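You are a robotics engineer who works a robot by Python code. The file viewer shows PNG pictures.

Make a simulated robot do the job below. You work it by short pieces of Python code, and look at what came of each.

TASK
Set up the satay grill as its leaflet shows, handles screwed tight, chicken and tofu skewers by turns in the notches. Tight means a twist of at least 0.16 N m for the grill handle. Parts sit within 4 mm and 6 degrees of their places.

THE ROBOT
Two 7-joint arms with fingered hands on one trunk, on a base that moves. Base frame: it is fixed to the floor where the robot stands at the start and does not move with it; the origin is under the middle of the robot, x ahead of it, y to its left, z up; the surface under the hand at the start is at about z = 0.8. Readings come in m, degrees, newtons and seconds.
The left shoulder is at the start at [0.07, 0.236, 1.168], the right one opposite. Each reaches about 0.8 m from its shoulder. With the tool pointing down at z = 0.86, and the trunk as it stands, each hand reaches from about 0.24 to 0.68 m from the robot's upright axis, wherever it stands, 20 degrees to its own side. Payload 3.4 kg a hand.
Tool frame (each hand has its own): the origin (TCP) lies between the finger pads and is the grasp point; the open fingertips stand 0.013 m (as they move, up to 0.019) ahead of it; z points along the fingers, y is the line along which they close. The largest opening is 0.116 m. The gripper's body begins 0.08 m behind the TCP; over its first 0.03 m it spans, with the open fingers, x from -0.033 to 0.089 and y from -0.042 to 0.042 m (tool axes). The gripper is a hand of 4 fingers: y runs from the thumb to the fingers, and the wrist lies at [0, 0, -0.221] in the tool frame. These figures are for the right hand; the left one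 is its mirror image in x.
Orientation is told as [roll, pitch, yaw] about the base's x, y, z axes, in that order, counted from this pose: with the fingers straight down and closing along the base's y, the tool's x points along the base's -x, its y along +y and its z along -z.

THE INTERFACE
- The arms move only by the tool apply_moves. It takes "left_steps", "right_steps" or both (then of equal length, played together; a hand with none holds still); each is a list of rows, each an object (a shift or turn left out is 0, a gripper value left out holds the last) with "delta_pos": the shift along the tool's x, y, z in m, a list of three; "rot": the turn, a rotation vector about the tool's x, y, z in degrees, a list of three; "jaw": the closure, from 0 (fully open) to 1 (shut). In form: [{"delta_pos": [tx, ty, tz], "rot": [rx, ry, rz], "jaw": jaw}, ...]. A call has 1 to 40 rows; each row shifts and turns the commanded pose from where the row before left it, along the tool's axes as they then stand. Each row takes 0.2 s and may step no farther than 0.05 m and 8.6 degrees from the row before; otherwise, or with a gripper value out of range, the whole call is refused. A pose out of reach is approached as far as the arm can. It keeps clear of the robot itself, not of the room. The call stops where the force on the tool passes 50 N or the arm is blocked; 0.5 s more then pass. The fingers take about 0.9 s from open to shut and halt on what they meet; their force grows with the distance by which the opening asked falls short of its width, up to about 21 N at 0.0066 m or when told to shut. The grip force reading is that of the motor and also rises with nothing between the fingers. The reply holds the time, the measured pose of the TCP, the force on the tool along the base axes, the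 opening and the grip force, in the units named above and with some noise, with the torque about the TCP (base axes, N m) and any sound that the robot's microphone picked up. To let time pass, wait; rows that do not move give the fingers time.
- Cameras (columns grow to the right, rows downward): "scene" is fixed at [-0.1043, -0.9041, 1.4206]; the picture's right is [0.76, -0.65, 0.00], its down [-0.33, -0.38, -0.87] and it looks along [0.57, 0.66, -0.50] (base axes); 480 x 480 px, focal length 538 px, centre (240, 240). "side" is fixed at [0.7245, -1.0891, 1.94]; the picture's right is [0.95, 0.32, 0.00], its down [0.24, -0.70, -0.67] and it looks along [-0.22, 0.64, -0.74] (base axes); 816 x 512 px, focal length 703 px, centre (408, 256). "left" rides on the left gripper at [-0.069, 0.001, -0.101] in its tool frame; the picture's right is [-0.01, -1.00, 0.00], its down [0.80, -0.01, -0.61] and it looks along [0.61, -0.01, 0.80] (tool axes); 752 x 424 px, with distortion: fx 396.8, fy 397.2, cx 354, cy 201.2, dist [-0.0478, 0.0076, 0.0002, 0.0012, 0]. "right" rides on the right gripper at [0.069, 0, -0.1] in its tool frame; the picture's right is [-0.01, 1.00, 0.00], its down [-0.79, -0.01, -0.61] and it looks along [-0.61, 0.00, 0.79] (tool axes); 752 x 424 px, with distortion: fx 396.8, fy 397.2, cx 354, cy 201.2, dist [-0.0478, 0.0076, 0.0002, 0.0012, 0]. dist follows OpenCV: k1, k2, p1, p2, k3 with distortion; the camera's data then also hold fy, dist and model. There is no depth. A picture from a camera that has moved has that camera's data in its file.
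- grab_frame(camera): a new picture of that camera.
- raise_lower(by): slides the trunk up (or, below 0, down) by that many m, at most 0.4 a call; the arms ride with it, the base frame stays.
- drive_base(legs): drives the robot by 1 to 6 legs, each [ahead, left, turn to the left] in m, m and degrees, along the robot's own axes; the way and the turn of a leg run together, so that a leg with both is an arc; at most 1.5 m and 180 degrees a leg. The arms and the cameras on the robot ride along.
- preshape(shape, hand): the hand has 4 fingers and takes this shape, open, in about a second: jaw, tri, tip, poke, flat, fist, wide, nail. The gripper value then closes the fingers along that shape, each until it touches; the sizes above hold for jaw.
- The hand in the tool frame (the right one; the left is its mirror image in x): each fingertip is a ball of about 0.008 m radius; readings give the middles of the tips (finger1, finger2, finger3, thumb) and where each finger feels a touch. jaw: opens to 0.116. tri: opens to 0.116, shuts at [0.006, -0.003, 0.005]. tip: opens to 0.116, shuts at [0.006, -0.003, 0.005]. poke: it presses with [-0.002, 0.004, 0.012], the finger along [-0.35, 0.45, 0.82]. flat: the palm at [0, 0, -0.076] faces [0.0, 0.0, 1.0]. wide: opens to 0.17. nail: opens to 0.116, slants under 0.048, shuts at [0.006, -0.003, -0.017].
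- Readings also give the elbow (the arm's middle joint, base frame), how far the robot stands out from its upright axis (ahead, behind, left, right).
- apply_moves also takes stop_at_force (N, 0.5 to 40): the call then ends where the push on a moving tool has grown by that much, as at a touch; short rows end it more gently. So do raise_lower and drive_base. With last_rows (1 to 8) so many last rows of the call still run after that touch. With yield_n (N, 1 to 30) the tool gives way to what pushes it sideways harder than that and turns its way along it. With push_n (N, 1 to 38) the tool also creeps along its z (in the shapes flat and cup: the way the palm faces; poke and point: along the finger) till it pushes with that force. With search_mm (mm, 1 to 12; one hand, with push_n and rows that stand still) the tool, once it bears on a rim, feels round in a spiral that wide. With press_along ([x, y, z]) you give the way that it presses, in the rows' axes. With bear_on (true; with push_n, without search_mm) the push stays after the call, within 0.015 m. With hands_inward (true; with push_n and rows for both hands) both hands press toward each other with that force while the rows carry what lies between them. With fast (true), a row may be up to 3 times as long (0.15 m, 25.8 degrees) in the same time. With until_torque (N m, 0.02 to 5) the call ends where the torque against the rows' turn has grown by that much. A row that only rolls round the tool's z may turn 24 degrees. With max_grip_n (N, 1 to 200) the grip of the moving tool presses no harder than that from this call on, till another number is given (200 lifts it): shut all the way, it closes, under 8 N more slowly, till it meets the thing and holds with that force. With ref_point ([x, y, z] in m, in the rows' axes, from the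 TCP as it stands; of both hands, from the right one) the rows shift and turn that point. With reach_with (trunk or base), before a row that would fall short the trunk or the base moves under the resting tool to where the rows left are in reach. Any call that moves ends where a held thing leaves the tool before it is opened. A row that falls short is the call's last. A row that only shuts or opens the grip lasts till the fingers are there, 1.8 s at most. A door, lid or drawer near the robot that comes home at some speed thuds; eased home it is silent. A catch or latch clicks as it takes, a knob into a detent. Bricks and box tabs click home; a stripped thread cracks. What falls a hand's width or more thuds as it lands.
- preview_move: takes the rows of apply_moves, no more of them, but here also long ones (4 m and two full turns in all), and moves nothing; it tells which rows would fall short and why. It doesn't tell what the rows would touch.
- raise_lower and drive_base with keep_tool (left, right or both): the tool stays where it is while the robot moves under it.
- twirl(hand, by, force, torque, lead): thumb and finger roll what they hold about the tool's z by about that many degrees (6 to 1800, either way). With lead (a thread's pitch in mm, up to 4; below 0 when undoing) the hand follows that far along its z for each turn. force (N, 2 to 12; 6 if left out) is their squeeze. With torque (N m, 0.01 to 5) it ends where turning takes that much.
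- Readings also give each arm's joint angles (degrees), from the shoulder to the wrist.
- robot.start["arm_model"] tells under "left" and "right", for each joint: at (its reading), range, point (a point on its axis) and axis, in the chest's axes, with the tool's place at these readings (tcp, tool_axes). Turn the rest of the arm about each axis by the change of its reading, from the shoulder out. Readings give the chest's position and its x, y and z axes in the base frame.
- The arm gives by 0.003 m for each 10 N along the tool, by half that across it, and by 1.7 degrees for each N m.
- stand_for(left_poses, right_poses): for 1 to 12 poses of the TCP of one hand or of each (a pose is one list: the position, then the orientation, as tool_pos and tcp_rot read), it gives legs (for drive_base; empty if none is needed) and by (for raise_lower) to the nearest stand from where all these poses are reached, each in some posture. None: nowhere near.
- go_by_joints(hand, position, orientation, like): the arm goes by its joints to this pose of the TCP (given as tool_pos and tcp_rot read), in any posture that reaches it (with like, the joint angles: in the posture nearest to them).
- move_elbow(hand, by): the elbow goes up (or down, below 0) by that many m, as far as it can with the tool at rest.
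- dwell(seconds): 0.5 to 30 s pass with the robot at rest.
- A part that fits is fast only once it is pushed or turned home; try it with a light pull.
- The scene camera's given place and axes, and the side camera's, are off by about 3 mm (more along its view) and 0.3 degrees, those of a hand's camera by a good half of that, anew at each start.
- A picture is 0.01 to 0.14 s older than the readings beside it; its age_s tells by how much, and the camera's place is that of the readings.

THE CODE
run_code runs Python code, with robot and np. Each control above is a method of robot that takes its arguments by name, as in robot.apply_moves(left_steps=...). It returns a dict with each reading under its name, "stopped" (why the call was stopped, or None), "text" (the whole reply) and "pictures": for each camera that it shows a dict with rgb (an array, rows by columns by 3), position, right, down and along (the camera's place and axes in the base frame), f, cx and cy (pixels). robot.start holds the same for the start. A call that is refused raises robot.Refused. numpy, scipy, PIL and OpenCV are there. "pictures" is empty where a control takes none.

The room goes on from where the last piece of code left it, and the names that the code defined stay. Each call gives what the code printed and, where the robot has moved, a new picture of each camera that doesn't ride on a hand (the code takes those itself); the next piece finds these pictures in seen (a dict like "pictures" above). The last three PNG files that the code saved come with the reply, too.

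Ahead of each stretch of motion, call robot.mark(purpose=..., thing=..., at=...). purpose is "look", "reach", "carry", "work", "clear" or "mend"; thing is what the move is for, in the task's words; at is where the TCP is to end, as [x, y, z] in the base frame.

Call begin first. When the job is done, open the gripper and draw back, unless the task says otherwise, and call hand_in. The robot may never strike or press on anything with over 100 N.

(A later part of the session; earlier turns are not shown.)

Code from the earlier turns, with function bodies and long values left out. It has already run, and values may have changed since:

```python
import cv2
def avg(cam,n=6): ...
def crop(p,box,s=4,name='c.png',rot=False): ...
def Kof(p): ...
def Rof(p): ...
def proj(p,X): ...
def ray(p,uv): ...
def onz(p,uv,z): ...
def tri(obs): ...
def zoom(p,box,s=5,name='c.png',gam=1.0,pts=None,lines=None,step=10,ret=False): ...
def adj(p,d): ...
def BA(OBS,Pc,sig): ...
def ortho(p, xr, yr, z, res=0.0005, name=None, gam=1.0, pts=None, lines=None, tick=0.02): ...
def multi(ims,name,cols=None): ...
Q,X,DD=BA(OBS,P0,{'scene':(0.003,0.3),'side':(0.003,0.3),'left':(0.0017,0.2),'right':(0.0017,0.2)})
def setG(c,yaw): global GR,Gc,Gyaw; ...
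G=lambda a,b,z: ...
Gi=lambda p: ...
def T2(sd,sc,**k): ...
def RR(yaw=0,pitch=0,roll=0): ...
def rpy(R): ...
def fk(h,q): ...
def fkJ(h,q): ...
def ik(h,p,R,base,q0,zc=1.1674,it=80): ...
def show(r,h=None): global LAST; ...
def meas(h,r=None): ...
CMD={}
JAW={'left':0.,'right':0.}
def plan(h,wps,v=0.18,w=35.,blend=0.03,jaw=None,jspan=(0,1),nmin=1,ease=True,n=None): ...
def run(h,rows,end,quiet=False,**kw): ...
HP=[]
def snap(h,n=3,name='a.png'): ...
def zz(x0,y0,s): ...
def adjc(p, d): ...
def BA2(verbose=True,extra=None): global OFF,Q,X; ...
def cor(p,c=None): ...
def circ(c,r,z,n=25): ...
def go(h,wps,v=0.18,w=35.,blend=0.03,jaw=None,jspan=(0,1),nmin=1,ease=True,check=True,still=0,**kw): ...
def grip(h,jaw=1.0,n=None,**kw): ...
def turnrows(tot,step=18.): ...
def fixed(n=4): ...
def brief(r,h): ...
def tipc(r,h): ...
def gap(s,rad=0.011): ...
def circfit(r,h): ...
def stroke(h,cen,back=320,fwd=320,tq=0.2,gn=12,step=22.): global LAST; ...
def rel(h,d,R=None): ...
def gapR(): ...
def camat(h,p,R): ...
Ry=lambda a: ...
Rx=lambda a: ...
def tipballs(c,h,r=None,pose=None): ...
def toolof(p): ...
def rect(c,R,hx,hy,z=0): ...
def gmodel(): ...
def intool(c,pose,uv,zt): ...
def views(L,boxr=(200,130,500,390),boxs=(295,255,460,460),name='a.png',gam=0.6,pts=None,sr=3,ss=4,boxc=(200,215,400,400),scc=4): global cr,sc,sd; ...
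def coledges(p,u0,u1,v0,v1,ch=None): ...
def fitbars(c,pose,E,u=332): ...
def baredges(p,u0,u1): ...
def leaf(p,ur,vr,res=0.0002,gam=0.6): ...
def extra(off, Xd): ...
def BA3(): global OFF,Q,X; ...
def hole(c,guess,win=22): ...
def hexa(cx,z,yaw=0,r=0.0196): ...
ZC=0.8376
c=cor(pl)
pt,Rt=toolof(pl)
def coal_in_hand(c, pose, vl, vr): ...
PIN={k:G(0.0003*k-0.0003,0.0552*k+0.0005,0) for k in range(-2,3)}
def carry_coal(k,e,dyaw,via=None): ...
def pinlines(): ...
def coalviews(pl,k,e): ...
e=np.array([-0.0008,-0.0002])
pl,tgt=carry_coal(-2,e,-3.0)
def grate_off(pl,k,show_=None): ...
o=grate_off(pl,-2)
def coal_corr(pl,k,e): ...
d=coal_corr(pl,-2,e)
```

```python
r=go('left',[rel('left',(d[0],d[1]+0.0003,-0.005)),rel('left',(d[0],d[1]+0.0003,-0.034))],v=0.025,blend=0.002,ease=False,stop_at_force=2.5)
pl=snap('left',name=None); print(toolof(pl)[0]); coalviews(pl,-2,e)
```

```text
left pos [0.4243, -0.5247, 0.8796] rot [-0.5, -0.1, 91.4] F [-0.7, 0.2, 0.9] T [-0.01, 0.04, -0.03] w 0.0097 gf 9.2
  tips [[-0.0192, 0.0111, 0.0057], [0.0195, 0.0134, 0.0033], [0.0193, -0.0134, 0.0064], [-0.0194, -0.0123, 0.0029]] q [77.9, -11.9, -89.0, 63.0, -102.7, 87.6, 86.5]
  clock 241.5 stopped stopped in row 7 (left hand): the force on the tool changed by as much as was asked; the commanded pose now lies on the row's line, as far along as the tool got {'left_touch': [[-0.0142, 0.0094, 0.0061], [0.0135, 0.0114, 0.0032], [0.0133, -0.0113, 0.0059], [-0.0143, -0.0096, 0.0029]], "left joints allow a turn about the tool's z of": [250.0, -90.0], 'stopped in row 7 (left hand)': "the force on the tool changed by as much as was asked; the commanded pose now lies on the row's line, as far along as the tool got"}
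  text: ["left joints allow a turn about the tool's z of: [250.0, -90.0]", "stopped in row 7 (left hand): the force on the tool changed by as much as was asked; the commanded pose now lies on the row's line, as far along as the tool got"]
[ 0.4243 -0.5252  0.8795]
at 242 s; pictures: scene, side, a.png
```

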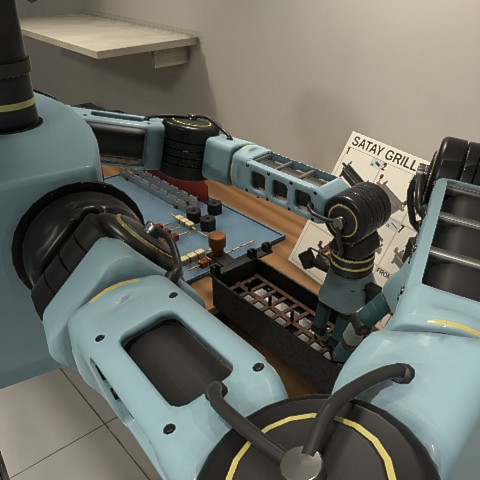

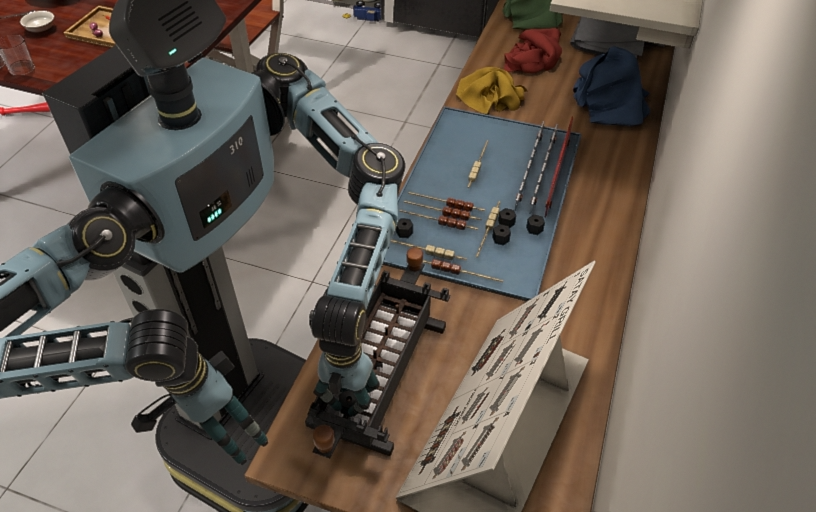

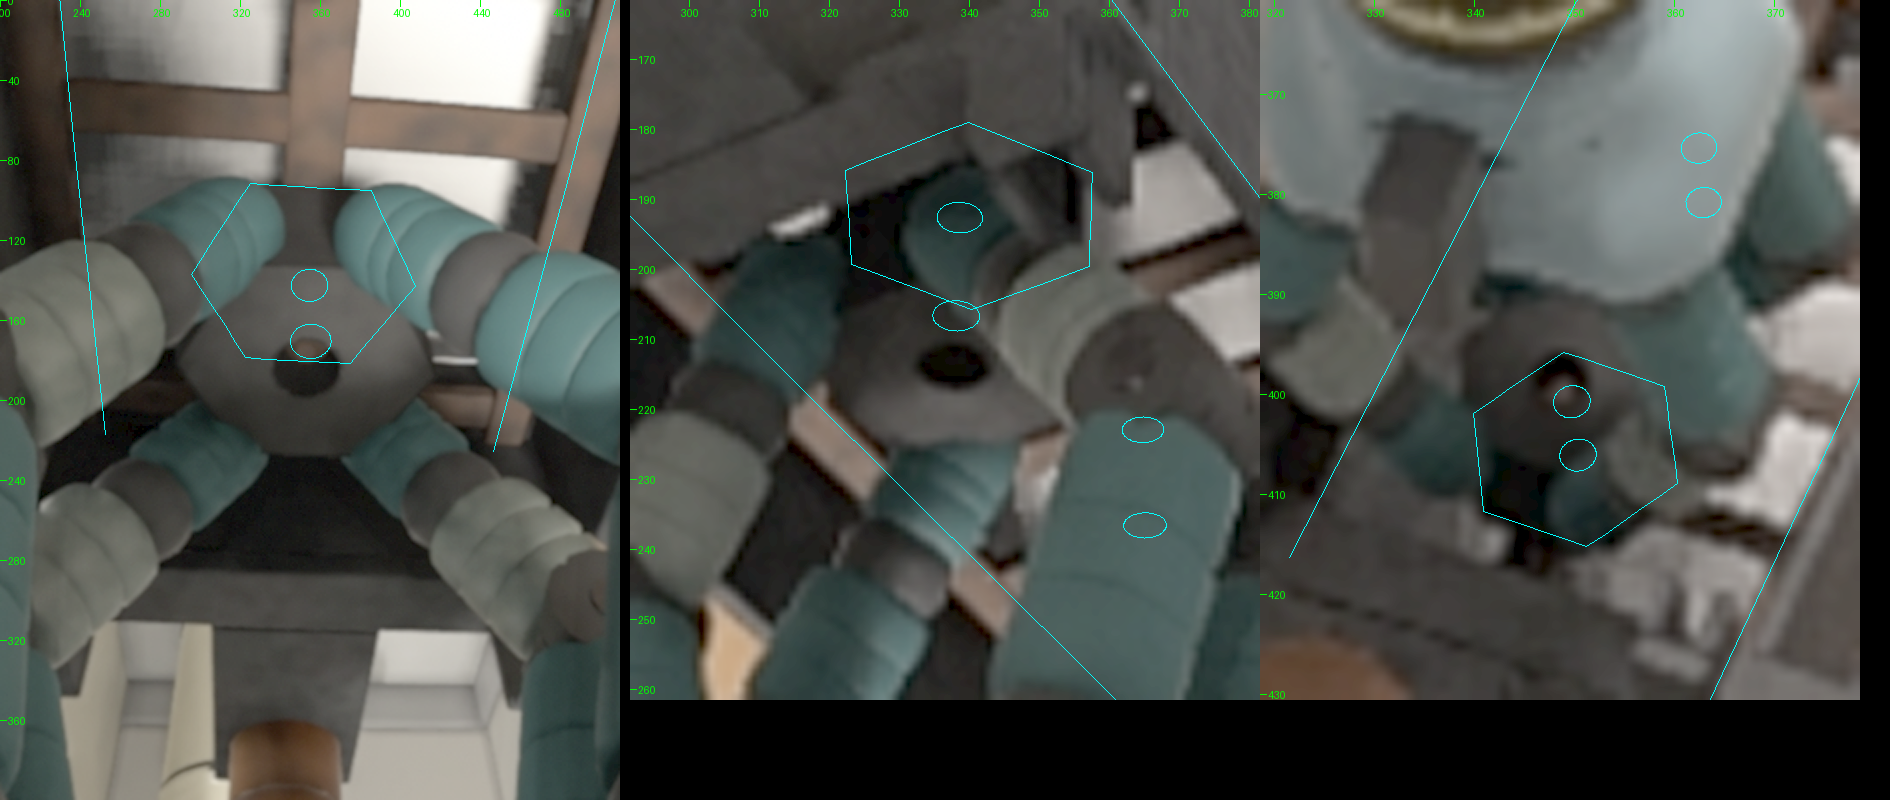

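```python
def edge_v(p,us,v0,v1):
    g=p['rgb'].astype(float)[...,2]; out=[]
    for u in us:
        col=g[v0:v1,u-1:u+2].mean(1); d=np.abs(np.diff(col)); i=np.argmax(d); j=np.arange(max(i-2,0),min(i+3,len(d)))
        out.append((u,v0+0.5+(d[j]**2*j).sum()/(d[j]**2).sum()))
    return np.array(out)
def coal_state(pl):
    c=cor(pl); pose=toolof(pl); ang=[]
    for us,v0,v1,z in((range(342,364,2),84,100,0.0255),(range(336,370,2),218,234,-0.001)):
        E=edge_v(pl,us,v0,v1); q=intool(c,pose,E,z); s=np.polyfit(q[:,1],q[:,0],1); ang.append((np.degrees(np.arctan(s[0])),s[1]))
    return ang
print(coal_state(HP[[i for i,p_ in enumerate(HP) if p_['hand']=='left' and abs(toolof(p_)[0][2]-0.8643)<0.0006 and toolof(p_)[0][0]>0.56][-1]]))
def release_to(nxt,yaw,jaw,thing,next_thing,zh=0.865,via=(0.49,-0.20,0.985),openj=0.78):
    pt,Rt=toolof(snap('left',n=1,name=None)); CMD['left']=(pt,CMD['left'][1])
    robot.mark(purpose='clear',thing=thing,at=[pt[0],pt[1],0.95])
    r=robot.apply_moves(left_steps=[{'jaw':openj}]); JAW['left']=openj
    robot.mark(purpose='reach',thing=next_thing,at=[nxt[0],nxt[1],0.8355])
    wps=[((pt[0],pt[1],0.965),None),(via,None),((nxt[0],nxt[1],0.92),RR(yaw)),((nxt[0],nxt[1],zh),RR(yaw))]
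    return go('left',wps,v=0.2,w=42,blend=0.035,jaw=jaw,jspan=(0.3,0.7),still=2)
def pick_coal(co,ztcp=0.8355,extra=(0,0)):
    pl=snap('left',name=None); c=cor(pl); pt,Rt=toolof(pl)
    uv,st=hole(c,[co[0],co[1],ZC],30); hw=onz(c,[uv+[0.3,1.2]],ZC-0.001); d=hw-pt; print('hole',uv,st[4],d*1000)
    I1=zoom(c,(200,0,510,280),3,gam=0.6,pts=[hw],step=20,ret=True)
    assert np.abs(d[:2]).max()<0.005
    r=go('left',[rel('left',(d[0]+extra[0],d[1]+extra[1],ztcp-pt[2]))],v=0.07)
    r=run('left',[{'jaw':1.0}]*3,CMD['left'],max_grip_n=9)
    robot.mark(purpose='carry',thing='charcoal briquette',at=G(0,0,0.88).tolist())
    r=go('left',[rel('left',(0,0,0.04))],v=0.08,still=1)
    pl=snap('left',name=None); print(coal_state(pl))
    multi([I1,zoom(pl,(200,0,510,280),3,gam=0.6,step=20,ret=True)],'b.png')
    return pl
co=X['coalB']
release_to(co,90.7,0.77,'charcoal briquette','second charcoal briquette')
pl=pick_coal(co)
views(pinlines()+[hexa(PIN[-2],0.881,Gyaw)],boxc=None,sr=4,ss=5,boxr=(290,160,450,310),boxs=(315,330,415,430))
```

```text
[(-3.612667072267025, -0.018189559041069153), (-3.338406688903743, 0.01596888445875541)]
left pos [0.5694, -0.0002, 0.8622] rot [0.3, 0.1, 90.9] F [-0.6, 0.1, -0.1] T [-0.02, 0.02, 0.01] w 0.0267 gf 0.1
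  tips [[-0.0193, 0.0208, 0.0049], [0.0186, 0.0213, 0.0039], [0.0188, -0.0212, 0.0055], [-0.0171, -0.0225, 0.0047]] q [68.4, 67.5, -77.8, 87.0, -97.6, 81.9, 30.1]
  clock 248.2 stopped None {'left_mean force': [0.05, -0.11, -0.28], 'right_mean force': [-0.16, 0.05, 0.2], "left joints allow a turn about the tool's z of": [200.0, -140.0]}
  err mm [-1.0457  1.8296 -2.8   ] deg [-0.1042  0.2986  0.1997]
hole [353.6865 140.505 ] 606 [  0.6003   0.3732 -24.8487]
left pos [0.5708, -0.002, 0.8369] rot [0.3, 0.1, 90.9] F [0.3, -0.8, -0.3] T [0.02, 0.0, 0.0] w 0.0267 gf 0.0
  tips [[-0.0193, 0.0208, 0.0049], [0.0186, 0.0213, 0.0039], [0.0188, -0.0212, 0.0055], [-0.0171, -0.0225, 0.0047]] q [66.0, 66.1, -78.7, 85.1, -98.5, 78.7, 29.8]
  clock 249.4 stopped None {'left_touch': [[-0.023, 0.0231, 0.0115], None, None, None], "left joints allow a turn about the tool's z of": [200.0, -140.0]}
  err mm [-0.246  -0.3436 -2.1513] deg [-0.1042  0.2986  0.1997]
left pos [0.5696, -0.0009, 0.8381] rot [0.3, 0.1, 91.0] F [-0.1, 0.2, 2.3] T [-0.02, 0.02, 0.02] w 0.0101 gf 9.1
  tips [[-0.0188, 0.0143, 0.0066], [0.0187, 0.0172, 0.0044], [0.0186, -0.0129, 0.0069], [-0.0184, -0.015, 0.0046]] q [66.1, 66.2, -78.7, 85.2, -98.5, 78.7, 29.9]
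  clock 250.9 stopped None {'left_mean force': [0.08, 0.46, 1.34], 'left_touch': [[-0.0132, 0.0122, 0.0072], [0.0135, 0.0131, 0.0049], [0.0137, -0.0112, 0.0074], [-0.0129, -0.0119, 0.0049]], 'right_mean force': [0.13, -0.01, -0.03], "left joints allow a turn about the tool's z of": [200.0, -140.0]}
  err mm [-1.446   0.7564 -0.9513] deg [-0.1044  0.2985  0.2997]
left pos [0.5707, -0.0013, 0.8765] rot [0.3, 0.1, 90.9] F [-0.4, -0.7, -0.2] T [-0.03, 0.01, 0.03] w 0.0091 gf 9.1
  tips [[-0.0186, 0.013, 0.0058], [0.0188, 0.0137, 0.0049], [0.0186, -0.0129, 0.0069], [-0.0184, -0.0129, 0.0044]] q [69.3, 68.0, -76.5, 87.9, -97.3, 84.0, 30.4]
  clock 252.6 stopped None {'left_touch': [[-0.0146, 0.0107, 0.0062], [0.0145, 0.0111, 0.0037], [0.0137, -0.0105, 0.0073], [-0.0132, -0.0095, 0.0034]], "left joints allow a turn about the tool's z of": [200.0, -140.0]}
  err mm [-0.346   0.3564 -2.5513] deg [-0.1042  0.2986  0.1997]
[(-2.91566620706854, -0.018992252855665276), (-3.493081035123031, 0.014700803481310568)]
at 253 s; pictures: scene, side, b.png, a.png
```

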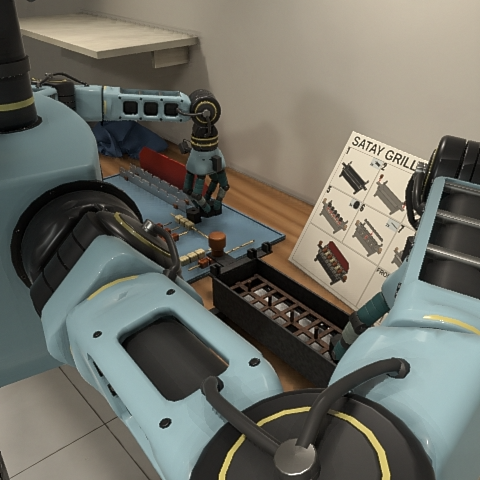

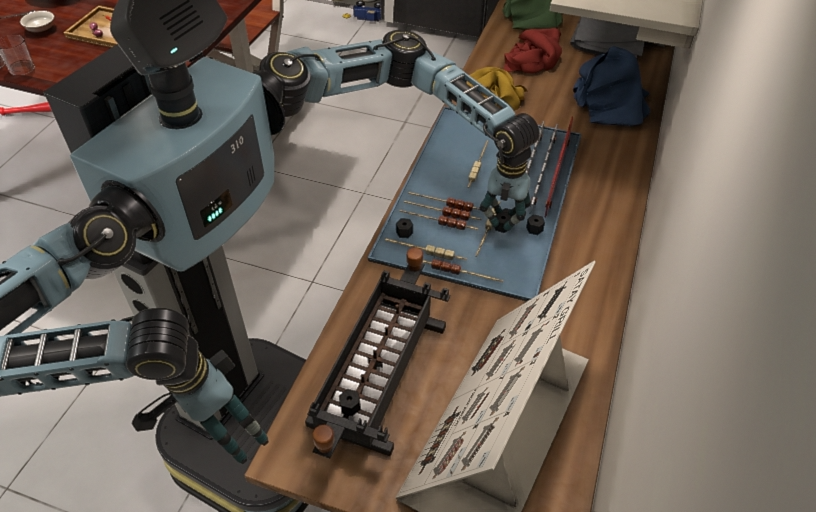

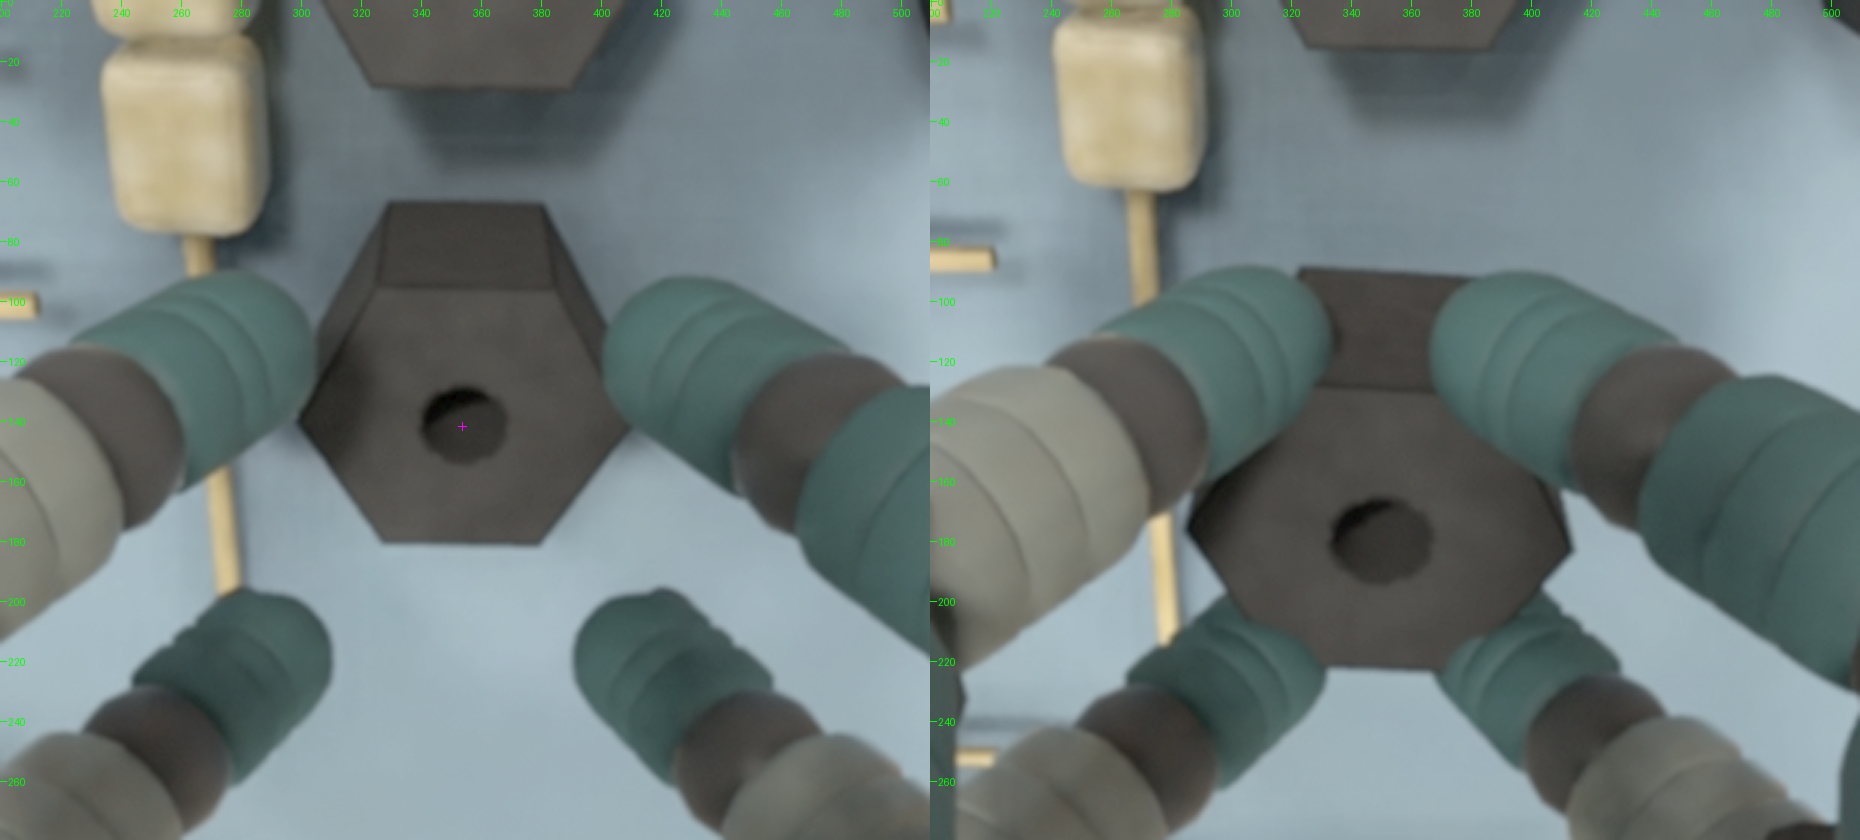

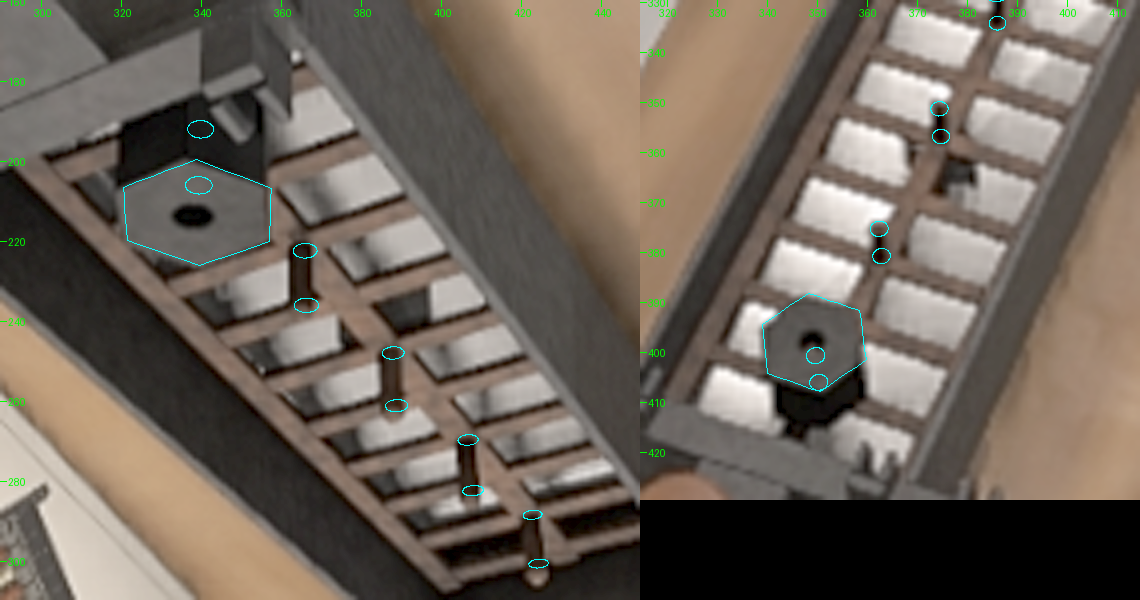

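```python
def place_coal(k,e,dyaw,via=None):
    pl,tgt=carry_coal(k,e,dyaw,via)
    d=coal_corr(pl,k,e)
    if np.abs(d).max()>0.005: coalviews(pl,k,e); raise RuntimeError('large correction')
    r=go('left',[rel('left',(d[0],d[1],-0.005)),rel('left',(d[0],d[1],-0.034))],v=0.025,blend=0.002,ease=False,stop_at_force=2.5)
    pl=snap('left',name=None); print('down at',toolof(pl)[0]); coalviews(pl,k,e); return pl
pl=place_coal(-1,np.array([-0.0014,0.0006]),-3.2)
```

```text
left pos [0.4272, -0.4712, 0.9084] rot [0.4, 0.1, 91.4] F [-0.2, -0.1, 0.1] T [0.05, 0.02, 0.01] w 0.0084 gf 9.4
  tips [[-0.0186, 0.013, 0.0058], [0.0188, 0.0137, 0.0049], [0.0195, -0.0119, 0.0062], [-0.0187, -0.0105, 0.0042]] q [79.1, 0.9, -85.6, 79.9, -101.3, 91.9, 89.8]
  clock 258.3 stopped None {'left_mean force': [-0.11, -0.01, -0.34], 'left_touch': [[-0.0135, 0.011, 0.0062], [0.0148, 0.0114, 0.004], [0.0147, -0.0099, 0.0058], [-0.0154, -0.0092, 0.0036]], 'right_mean force': [0.08, 0.05, 0.08], "left joints allow a turn about the tool's z of": [260.0, -80.0]}
  err mm [-0.8878  0.4309 -0.6   ] deg [-0.1099  0.3974 -0.0317]
off target [-1.7606 -0.3485 -0.2595] [ 0.3895  0.2832 91.413 ]
grate seen {'a': -2.5, 'w': 9.6, 'b': 1.3, 'wb': 7.5} corr [-0.5269  1.9051  0.    ]
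left pos [0.4273, -0.4691, 0.8794] rot [0.4, 0.1, 91.4] F [-0.6, -0.1, -0.6] T [0.02, -0.01, 0.0] w 0.0084 gf 9.0
  tips [[-0.0186, 0.013, 0.0058], [0.0188, 0.0137, 0.0049], [0.0195, -0.0119, 0.0062], [-0.0187, -0.0105, 0.0042]] q [76.7, 1.2, -87.8, 79.3, -103.2, 89.2, 89.4]
  clock 260.5 stopped stopped in row 7 (left hand): the force on the tool changed by as much as was asked; the commanded pose now lies on the row's line, as far along as the tool got {'left_touch': [[-0.0134, 0.0101, 0.0064], [0.0142, 0.0107, 0.0039], [0.0143, -0.0097, 0.0061], [-0.0143, -0.009, 0.0047]], "left joints allow a turn about the tool's z of": [260.0, -80.0], 'stopped in row 7 (left hand)': "the force on the tool changed by as much as was asked; the commanded pose now lies on the row's line, as far along as the tool got"}
  text: ["left joints allow a turn about the tool's z of: [260.0, -80.0]", "stopped in row 7 (left hand): the force on the tool changed by as much as was asked; the commanded pose now lies on the row's line, as far along as the tool got"]
down at [ 0.4272 -0.4696  0.8797]
at 260 s; pictures: scene, side, a.png
```

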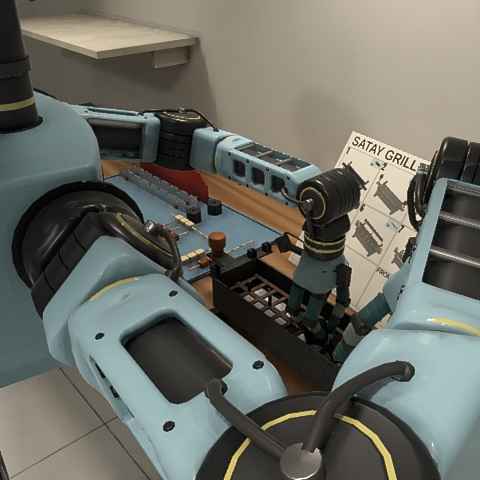

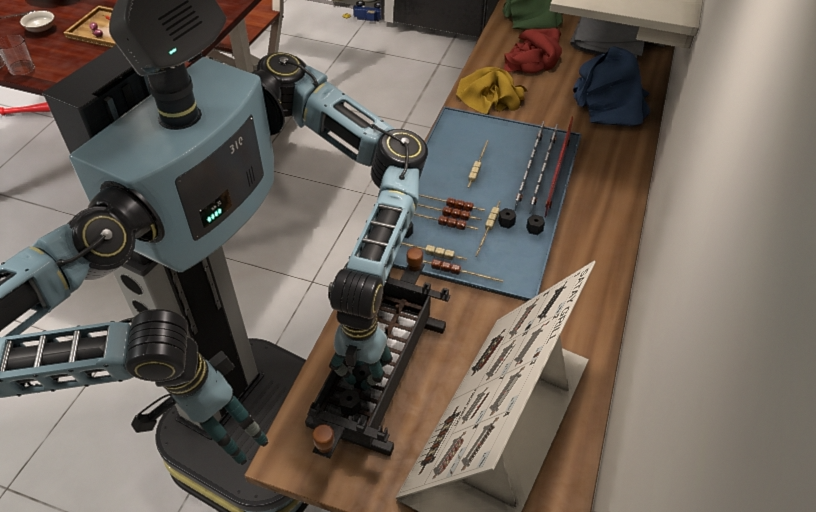

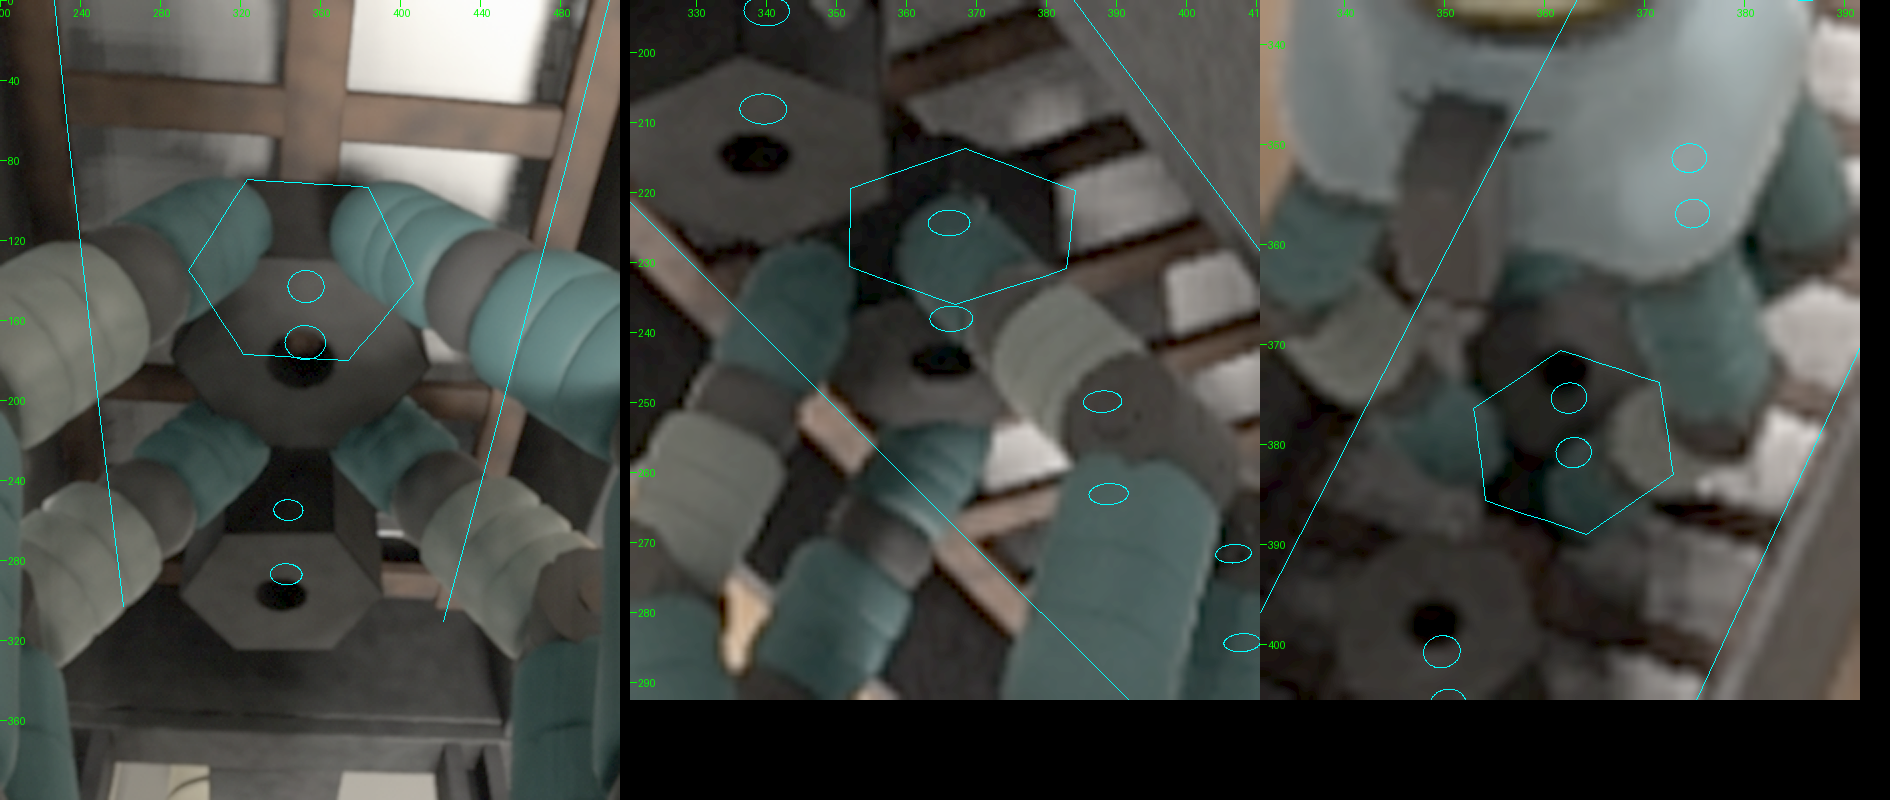

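```python
c=cor(pl)
I=ortho(c,(0.39,0.465),(-0.555,-0.44),0.881,0.00012,'a.png',0.5,tick=0.01,lines=[hexa(PIN[-2],0,Gyaw,0.0193),hexa(PIN[-1],0,Gyaw,0.0193)])
for us,v0,v1 in((range(318,364,2),260,273),(range(320,360,2),318,331)):
    E=edge_v(pl,us,v0,v1); q=onz(c,E,0.881); s=np.polyfit(q[:,0],q[:,1],1); print(np.degrees(np.arctan(s[0]))-Gyaw)
E=edge_v(pl,list(range(260,330,4)),58,76); q=onz(c,E,0.854); print(np.degrees(np.arctan(np.polyfit(q[:,0],q[:,1],1)[0]))-Gyaw)
```

```text
5.092935132828215
4.044616010046179
0.23948854821121923
at 260 s; pictures: a.png
```

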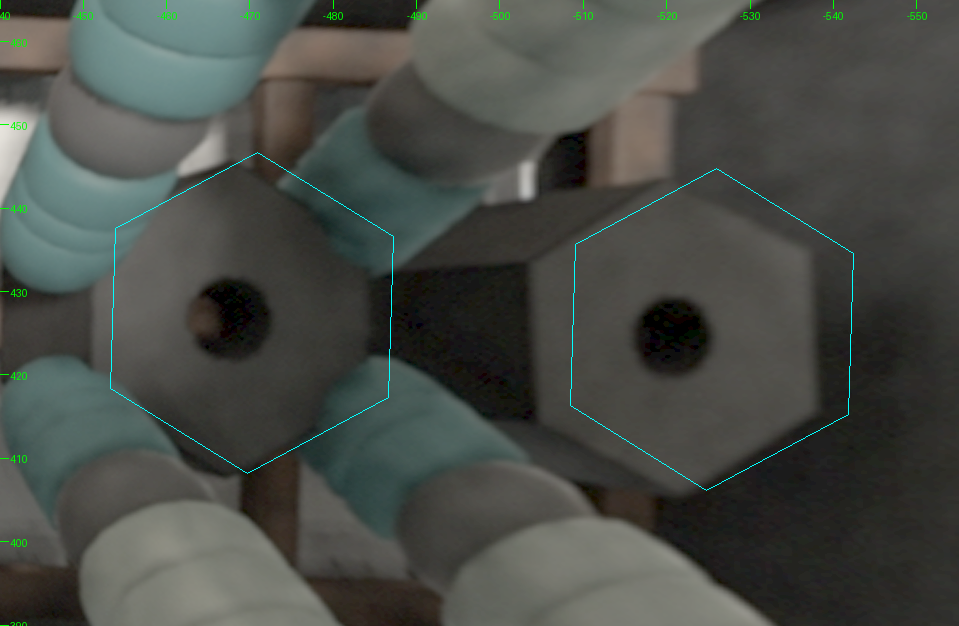

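```python
robot.mark(purpose='carry',thing='second charcoal briquette',at=toolof(pl)[0].tolist())
CMD['left']=toolof(pl)
r=go('left',[(CMD['left'][0],RR(88.8))],w=10,check=False)
co=X['coalA']
release_to(co,90.7,0.79,'second charcoal briquette','third charcoal briquette')
pl=pick_coal(co,ztcp=0.8365,extra=(0.001,0))
pr=snap('right',n=6,name=None); sc,sd=fixed(6)
Lh=[hexa(PIN[k],0,Gyaw,0.0193) for k in(-2,-1)]
multi([ortho(cor(pr),(0.39,0.465),(-0.555,-0.44),0.879,0.00015,None,0.5,tick=0.01,lines=Lh),ortho(sd,(0.39,0.465),(-0.555,-0.44),0.879,0.00015,None,0.5,tick=0.01,lines=Lh)],'a.png')
```

```text
left pos [0.4272, -0.4686, 0.8796] rot [0.0, -0.1, 89.0] F [0.1, 0.3, -0.7] T [0.01, 0.0, 0.02] w 0.0079 gf 8.9
  tips [[-0.0186, 0.013, 0.0058], [0.0188, 0.0137, 0.0049], [0.0195, -0.0119, 0.0062], [-0.0186, -0.012, 0.0038]] q [76.9, 1.1, -88.1, 79.4, -103.2, 89.2, 87.3]
  clock 262.0 stopped None {'left_touch': [[-0.0139, 0.0097, 0.0062], [0.0136, 0.0109, 0.0043], [0.0149, -0.0103, 0.0057], [-0.0138, -0.0089, 0.0039]], "left joints allow a turn about the tool's z of": [260.0, -90.0]}
  err mm [-0.0467  0.9815 -0.103 ] deg [ 0.1    -0.0019  0.2   ]
left pos [0.5677, 0.0547, 0.8649] rot [-0.1, 0.1, 90.7] F [-0.1, 0.1, -0.1] T [-0.02, -0.02, 0.0] w 0.0245 gf 0.1
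  tips [[-0.0189, 0.0195, 0.004], [0.0191, 0.0201, 0.0035], [0.019, -0.0209, 0.0041], [-0.0176, -0.0207, 0.0046]] q [67.0, 72.6, -75.1, 83.8, -95.9, 81.9, 21.5]
  clock 268.7 stopped None {'left_mean force': [0.02, 0.14, -0.14], 'right_mean force': [0.17, -0.16, 0.47], "left joints allow a turn about the tool's z of": [190.0, -150.0]}
  err mm [-2.5267  1.5576 -0.1   ] deg [-0.0988 -0.1012  0.0001]
hole [355.9547 137.4966] 596 [  1.6879  -0.5471 -28.6645]
left pos [0.5702, 0.0537, 0.837] rot [-0.1, 0.1, 90.7] F [0.2, 0.1, 0.4] T [0.02, -0.01, 0.01] w 0.0245 gf 0.1
  tips [[-0.0189, 0.0195, 0.004], [0.0191, 0.0201, 0.0035], [0.019, -0.0209, 0.0041], [-0.0176, -0.0207, 0.0046]] q [67.9, 70.8, -80.5, 80.9, -95.2, 77.3, 20.9]
  clock 270.2 stopped None {"left joints allow a turn about the tool's z of": [190.0, -150.0]}
  err mm [-2.7146  1.1047  0.7645] deg [-0.0988 -0.1012  0.0001]
left pos [0.5712, 0.0546, 0.8387] rot [-0.2, 0.1, 90.9] F [-0.1, 0.4, 3.4] T [0.02, -0.04, 0.02] w 0.0104 gf 3.0
  tips [[-0.0188, 0.0132, 0.0067], [0.0191, 0.0201, 0.0035], [0.0196, -0.0149, 0.0064], [-0.0178, -0.0161, 0.0054]] q [68.0, 70.9, -80.5, 81.0, -95.2, 77.5, 21.0]
  clock 271.7 stopped None {'left_mean force': [-0.06, 0.14, 1.21], 'left_touch': [[-0.0134, 0.0112, 0.0068], None, [0.0142, -0.0127, 0.0077], [-0.0121, -0.0125, 0.0045]], 'right_mean force': [-0.05, 0.07, -0.06], "left joints allow a turn about the tool's z of": [190.0, -150.0]}
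  err mm [-1.7146  2.0047  2.4645] deg [-0.0972 -0.2014  0.2002]
left pos [0.5704, 0.0548, 0.8772] rot [0.0, 0.2, 90.8] F [-0.5, -0.1, -0.9] T [-0.01, 0.0, 0.04] w 0.0096 gf 9.2
  tips [[-0.0196, 0.0121, 0.007], [0.0194, 0.015, 0.0018], [0.02, -0.0126, 0.0064], [-0.0186, -0.0114, 0.0036]] q [71.3, 72.6, -78.1, 83.5, -94.7, 83.1, 21.4]
  clock 273.5 stopped None {'left_touch': [[-0.0129, 0.0099, 0.007], [0.014, 0.012, 0.0025], [0.0141, -0.011, 0.0061], [-0.0139, -0.008, 0.003]], "left joints allow a turn about the tool's z of": [190.0, -150.0]}
  err mm [-2.5146  2.2047  0.9645] deg [-0.2    -0.0026  0.1   ]
[(-3.809799673413208, -0.01867328000420626), (-3.578313314834834, 0.01480640273900036)]
at 273 s; pictures: scene, side, b.png, a.png
```

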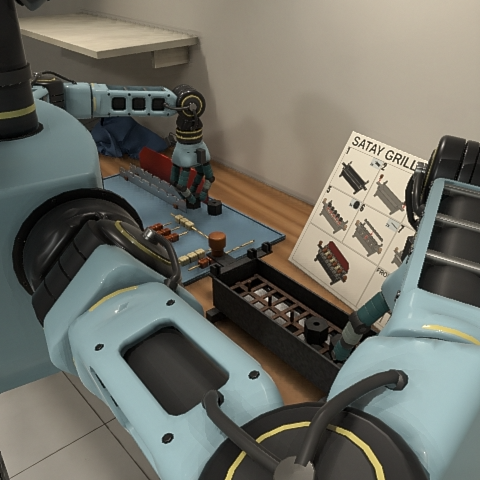

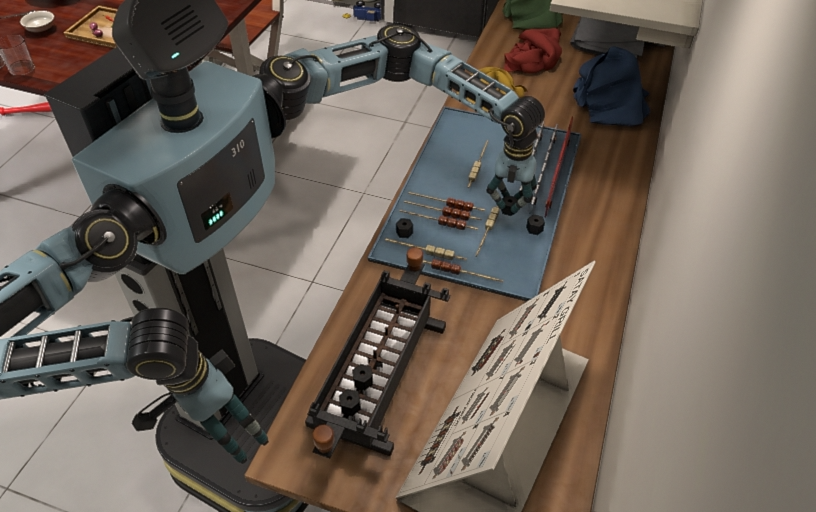

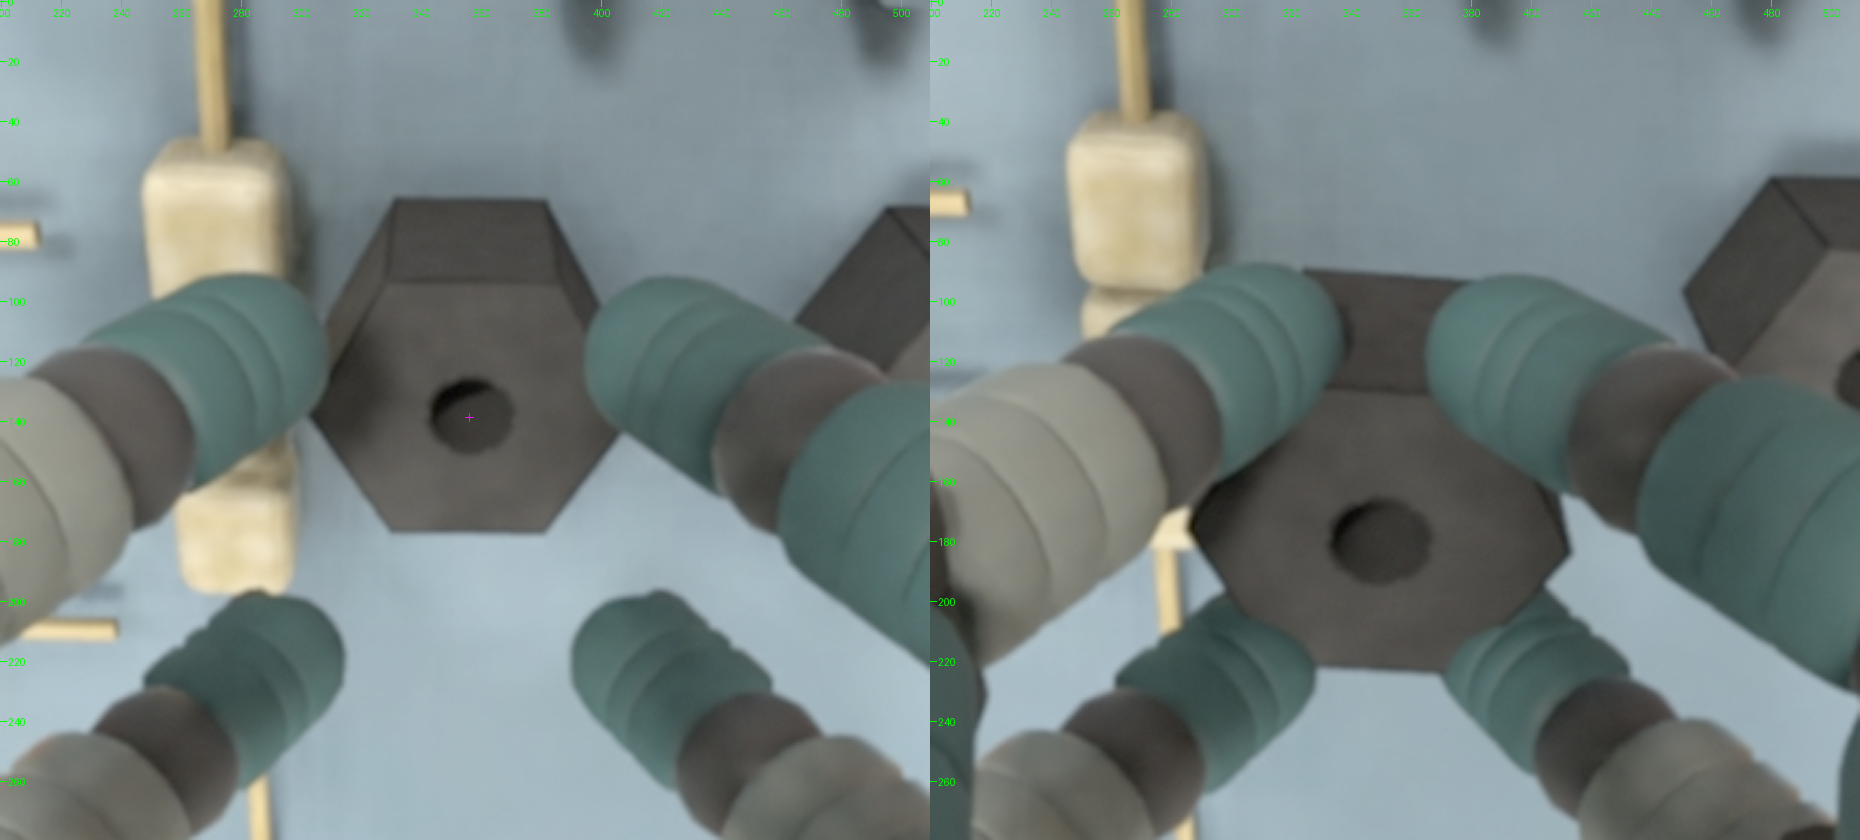

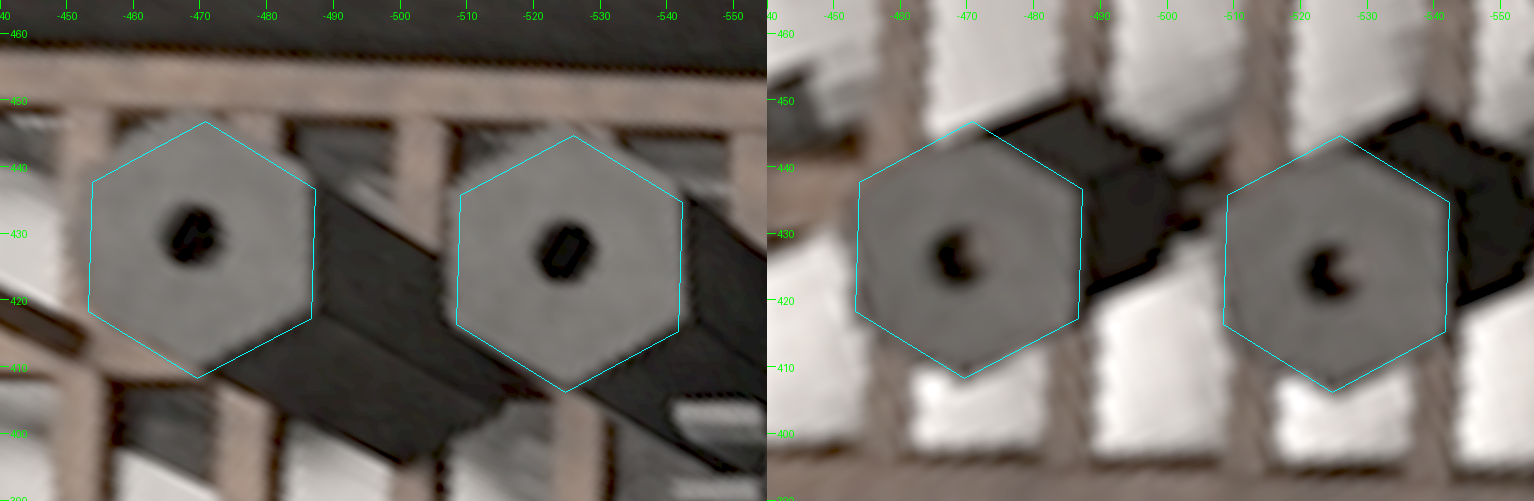

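```python
for k in PIN: PIN[k]=G(0.0003*k-0.0003,0.0552*k+0.0005,0)
def carry_coal(k,e,dyaw,via=None):
    Rp=RR(Gyaw+90-dyaw); tgt=PIN[k]+[-0.0008,0.0015,0.909]-Rp@np.r_[e[:2],0]
    robot.mark(purpose='carry',thing='charcoal briquette',at=[tgt[0],tgt[1],0.88])
    p0=CMD['left'][0]
    wps=[((p0[0],p0[1],0.905),None),(via or (0.49,-0.20,0.985),None),((tgt[0],tgt[1],0.965),Rp),(tgt,Rp)]
    r=go('left',wps,v=0.18,w=42,blend=0.035,still=2)
    pl=snap('left',name=None); pt,Rt=toolof(pl); print('off target',(pt-tgt)*1000,rpy(Rt))
    return pl,tgt
pl=place_coal(0,np.array([-0.0014,0.0006]),0.3)
```

```text
left pos [0.4288, -0.413, 0.9096] rot [-0.3, -0.1, 88.1] F [-0.7, 0.4, -0.5] T [-0.01, -0.03, 0.01] w 0.0092 gf 8.9
  tips [[-0.019, 0.0111, 0.007], [0.0194, 0.015, 0.0018], [0.02, -0.0126, 0.0064], [-0.0189, -0.0111, 0.0036]] q [79.2, 13.2, -85.1, 94.3, -100.7, 93.1, 88.5]
  clock 279.2 stopped None {'left_mean force': [0.12, 0.08, -0.42], 'left_touch': [[-0.0136, 0.0092, 0.0071], [0.0142, 0.0123, 0.0032], [0.0146, -0.0118, 0.0055], [-0.0138, -0.0085, 0.0044]], 'right_mean force': [0.09, -0.04, 0.11], "left joints allow a turn about the tool's z of": [260.0, -90.0]}
  err mm [-0.4056  2.0026  0.6   ] deg [ 0.0896 -0.3033  0.1683]
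off target [-0.4138  1.3829 -0.4798] [-0.2211  0.0142 88.0926]
grate seen {'a': -0.9, 'w': 9.7, 'b': 2.7, 'wb': 7.5} corr [ 0.3549 -0.0968  0.    ]
left pos [0.4293, -0.4158, 0.8811] rot [-0.2, -0.1, 88.1] F [0.5, -0.4, 0.6] T [0.03, 0.0, 0.0] w 0.0092 gf 9.1
  tips [[-0.0189, 0.0104, 0.0062], [0.0194, 0.015, 0.0018], [0.02, -0.0126, 0.0064], [-0.019, -0.012, 0.004]] q [76.9, 12.8, -87.3, 93.0, -103.1, 90.3, 88.0]
  clock 281.4 stopped stopped in row 7 (left hand): the force on the tool changed by as much as was asked; the commanded pose now lies on the row's line, as far along as the tool got {'left_touch': [[-0.0147, 0.0092, 0.0064], [0.014, 0.0119, 0.0033], [0.0137, -0.0109, 0.0057], [-0.0144, -0.0087, 0.0046]], "left joints allow a turn about the tool's z of": [260.0, -100.0], 'stopped in row 7 (left hand)': "the force on the tool changed by as much as was asked; the commanded pose now lies on the row's line, as far along as the tool got"}
  text: ["left joints allow a turn about the tool's z of: [260.0, -100.0]", "stopped in row 7 (left hand): the force on the tool changed by as much as was asked; the commanded pose now lies on the row's line, as far along as the tool got"]
down at [ 0.43   -0.4157  0.8812]
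at 281 s; pictures: scene, side, a.png
```

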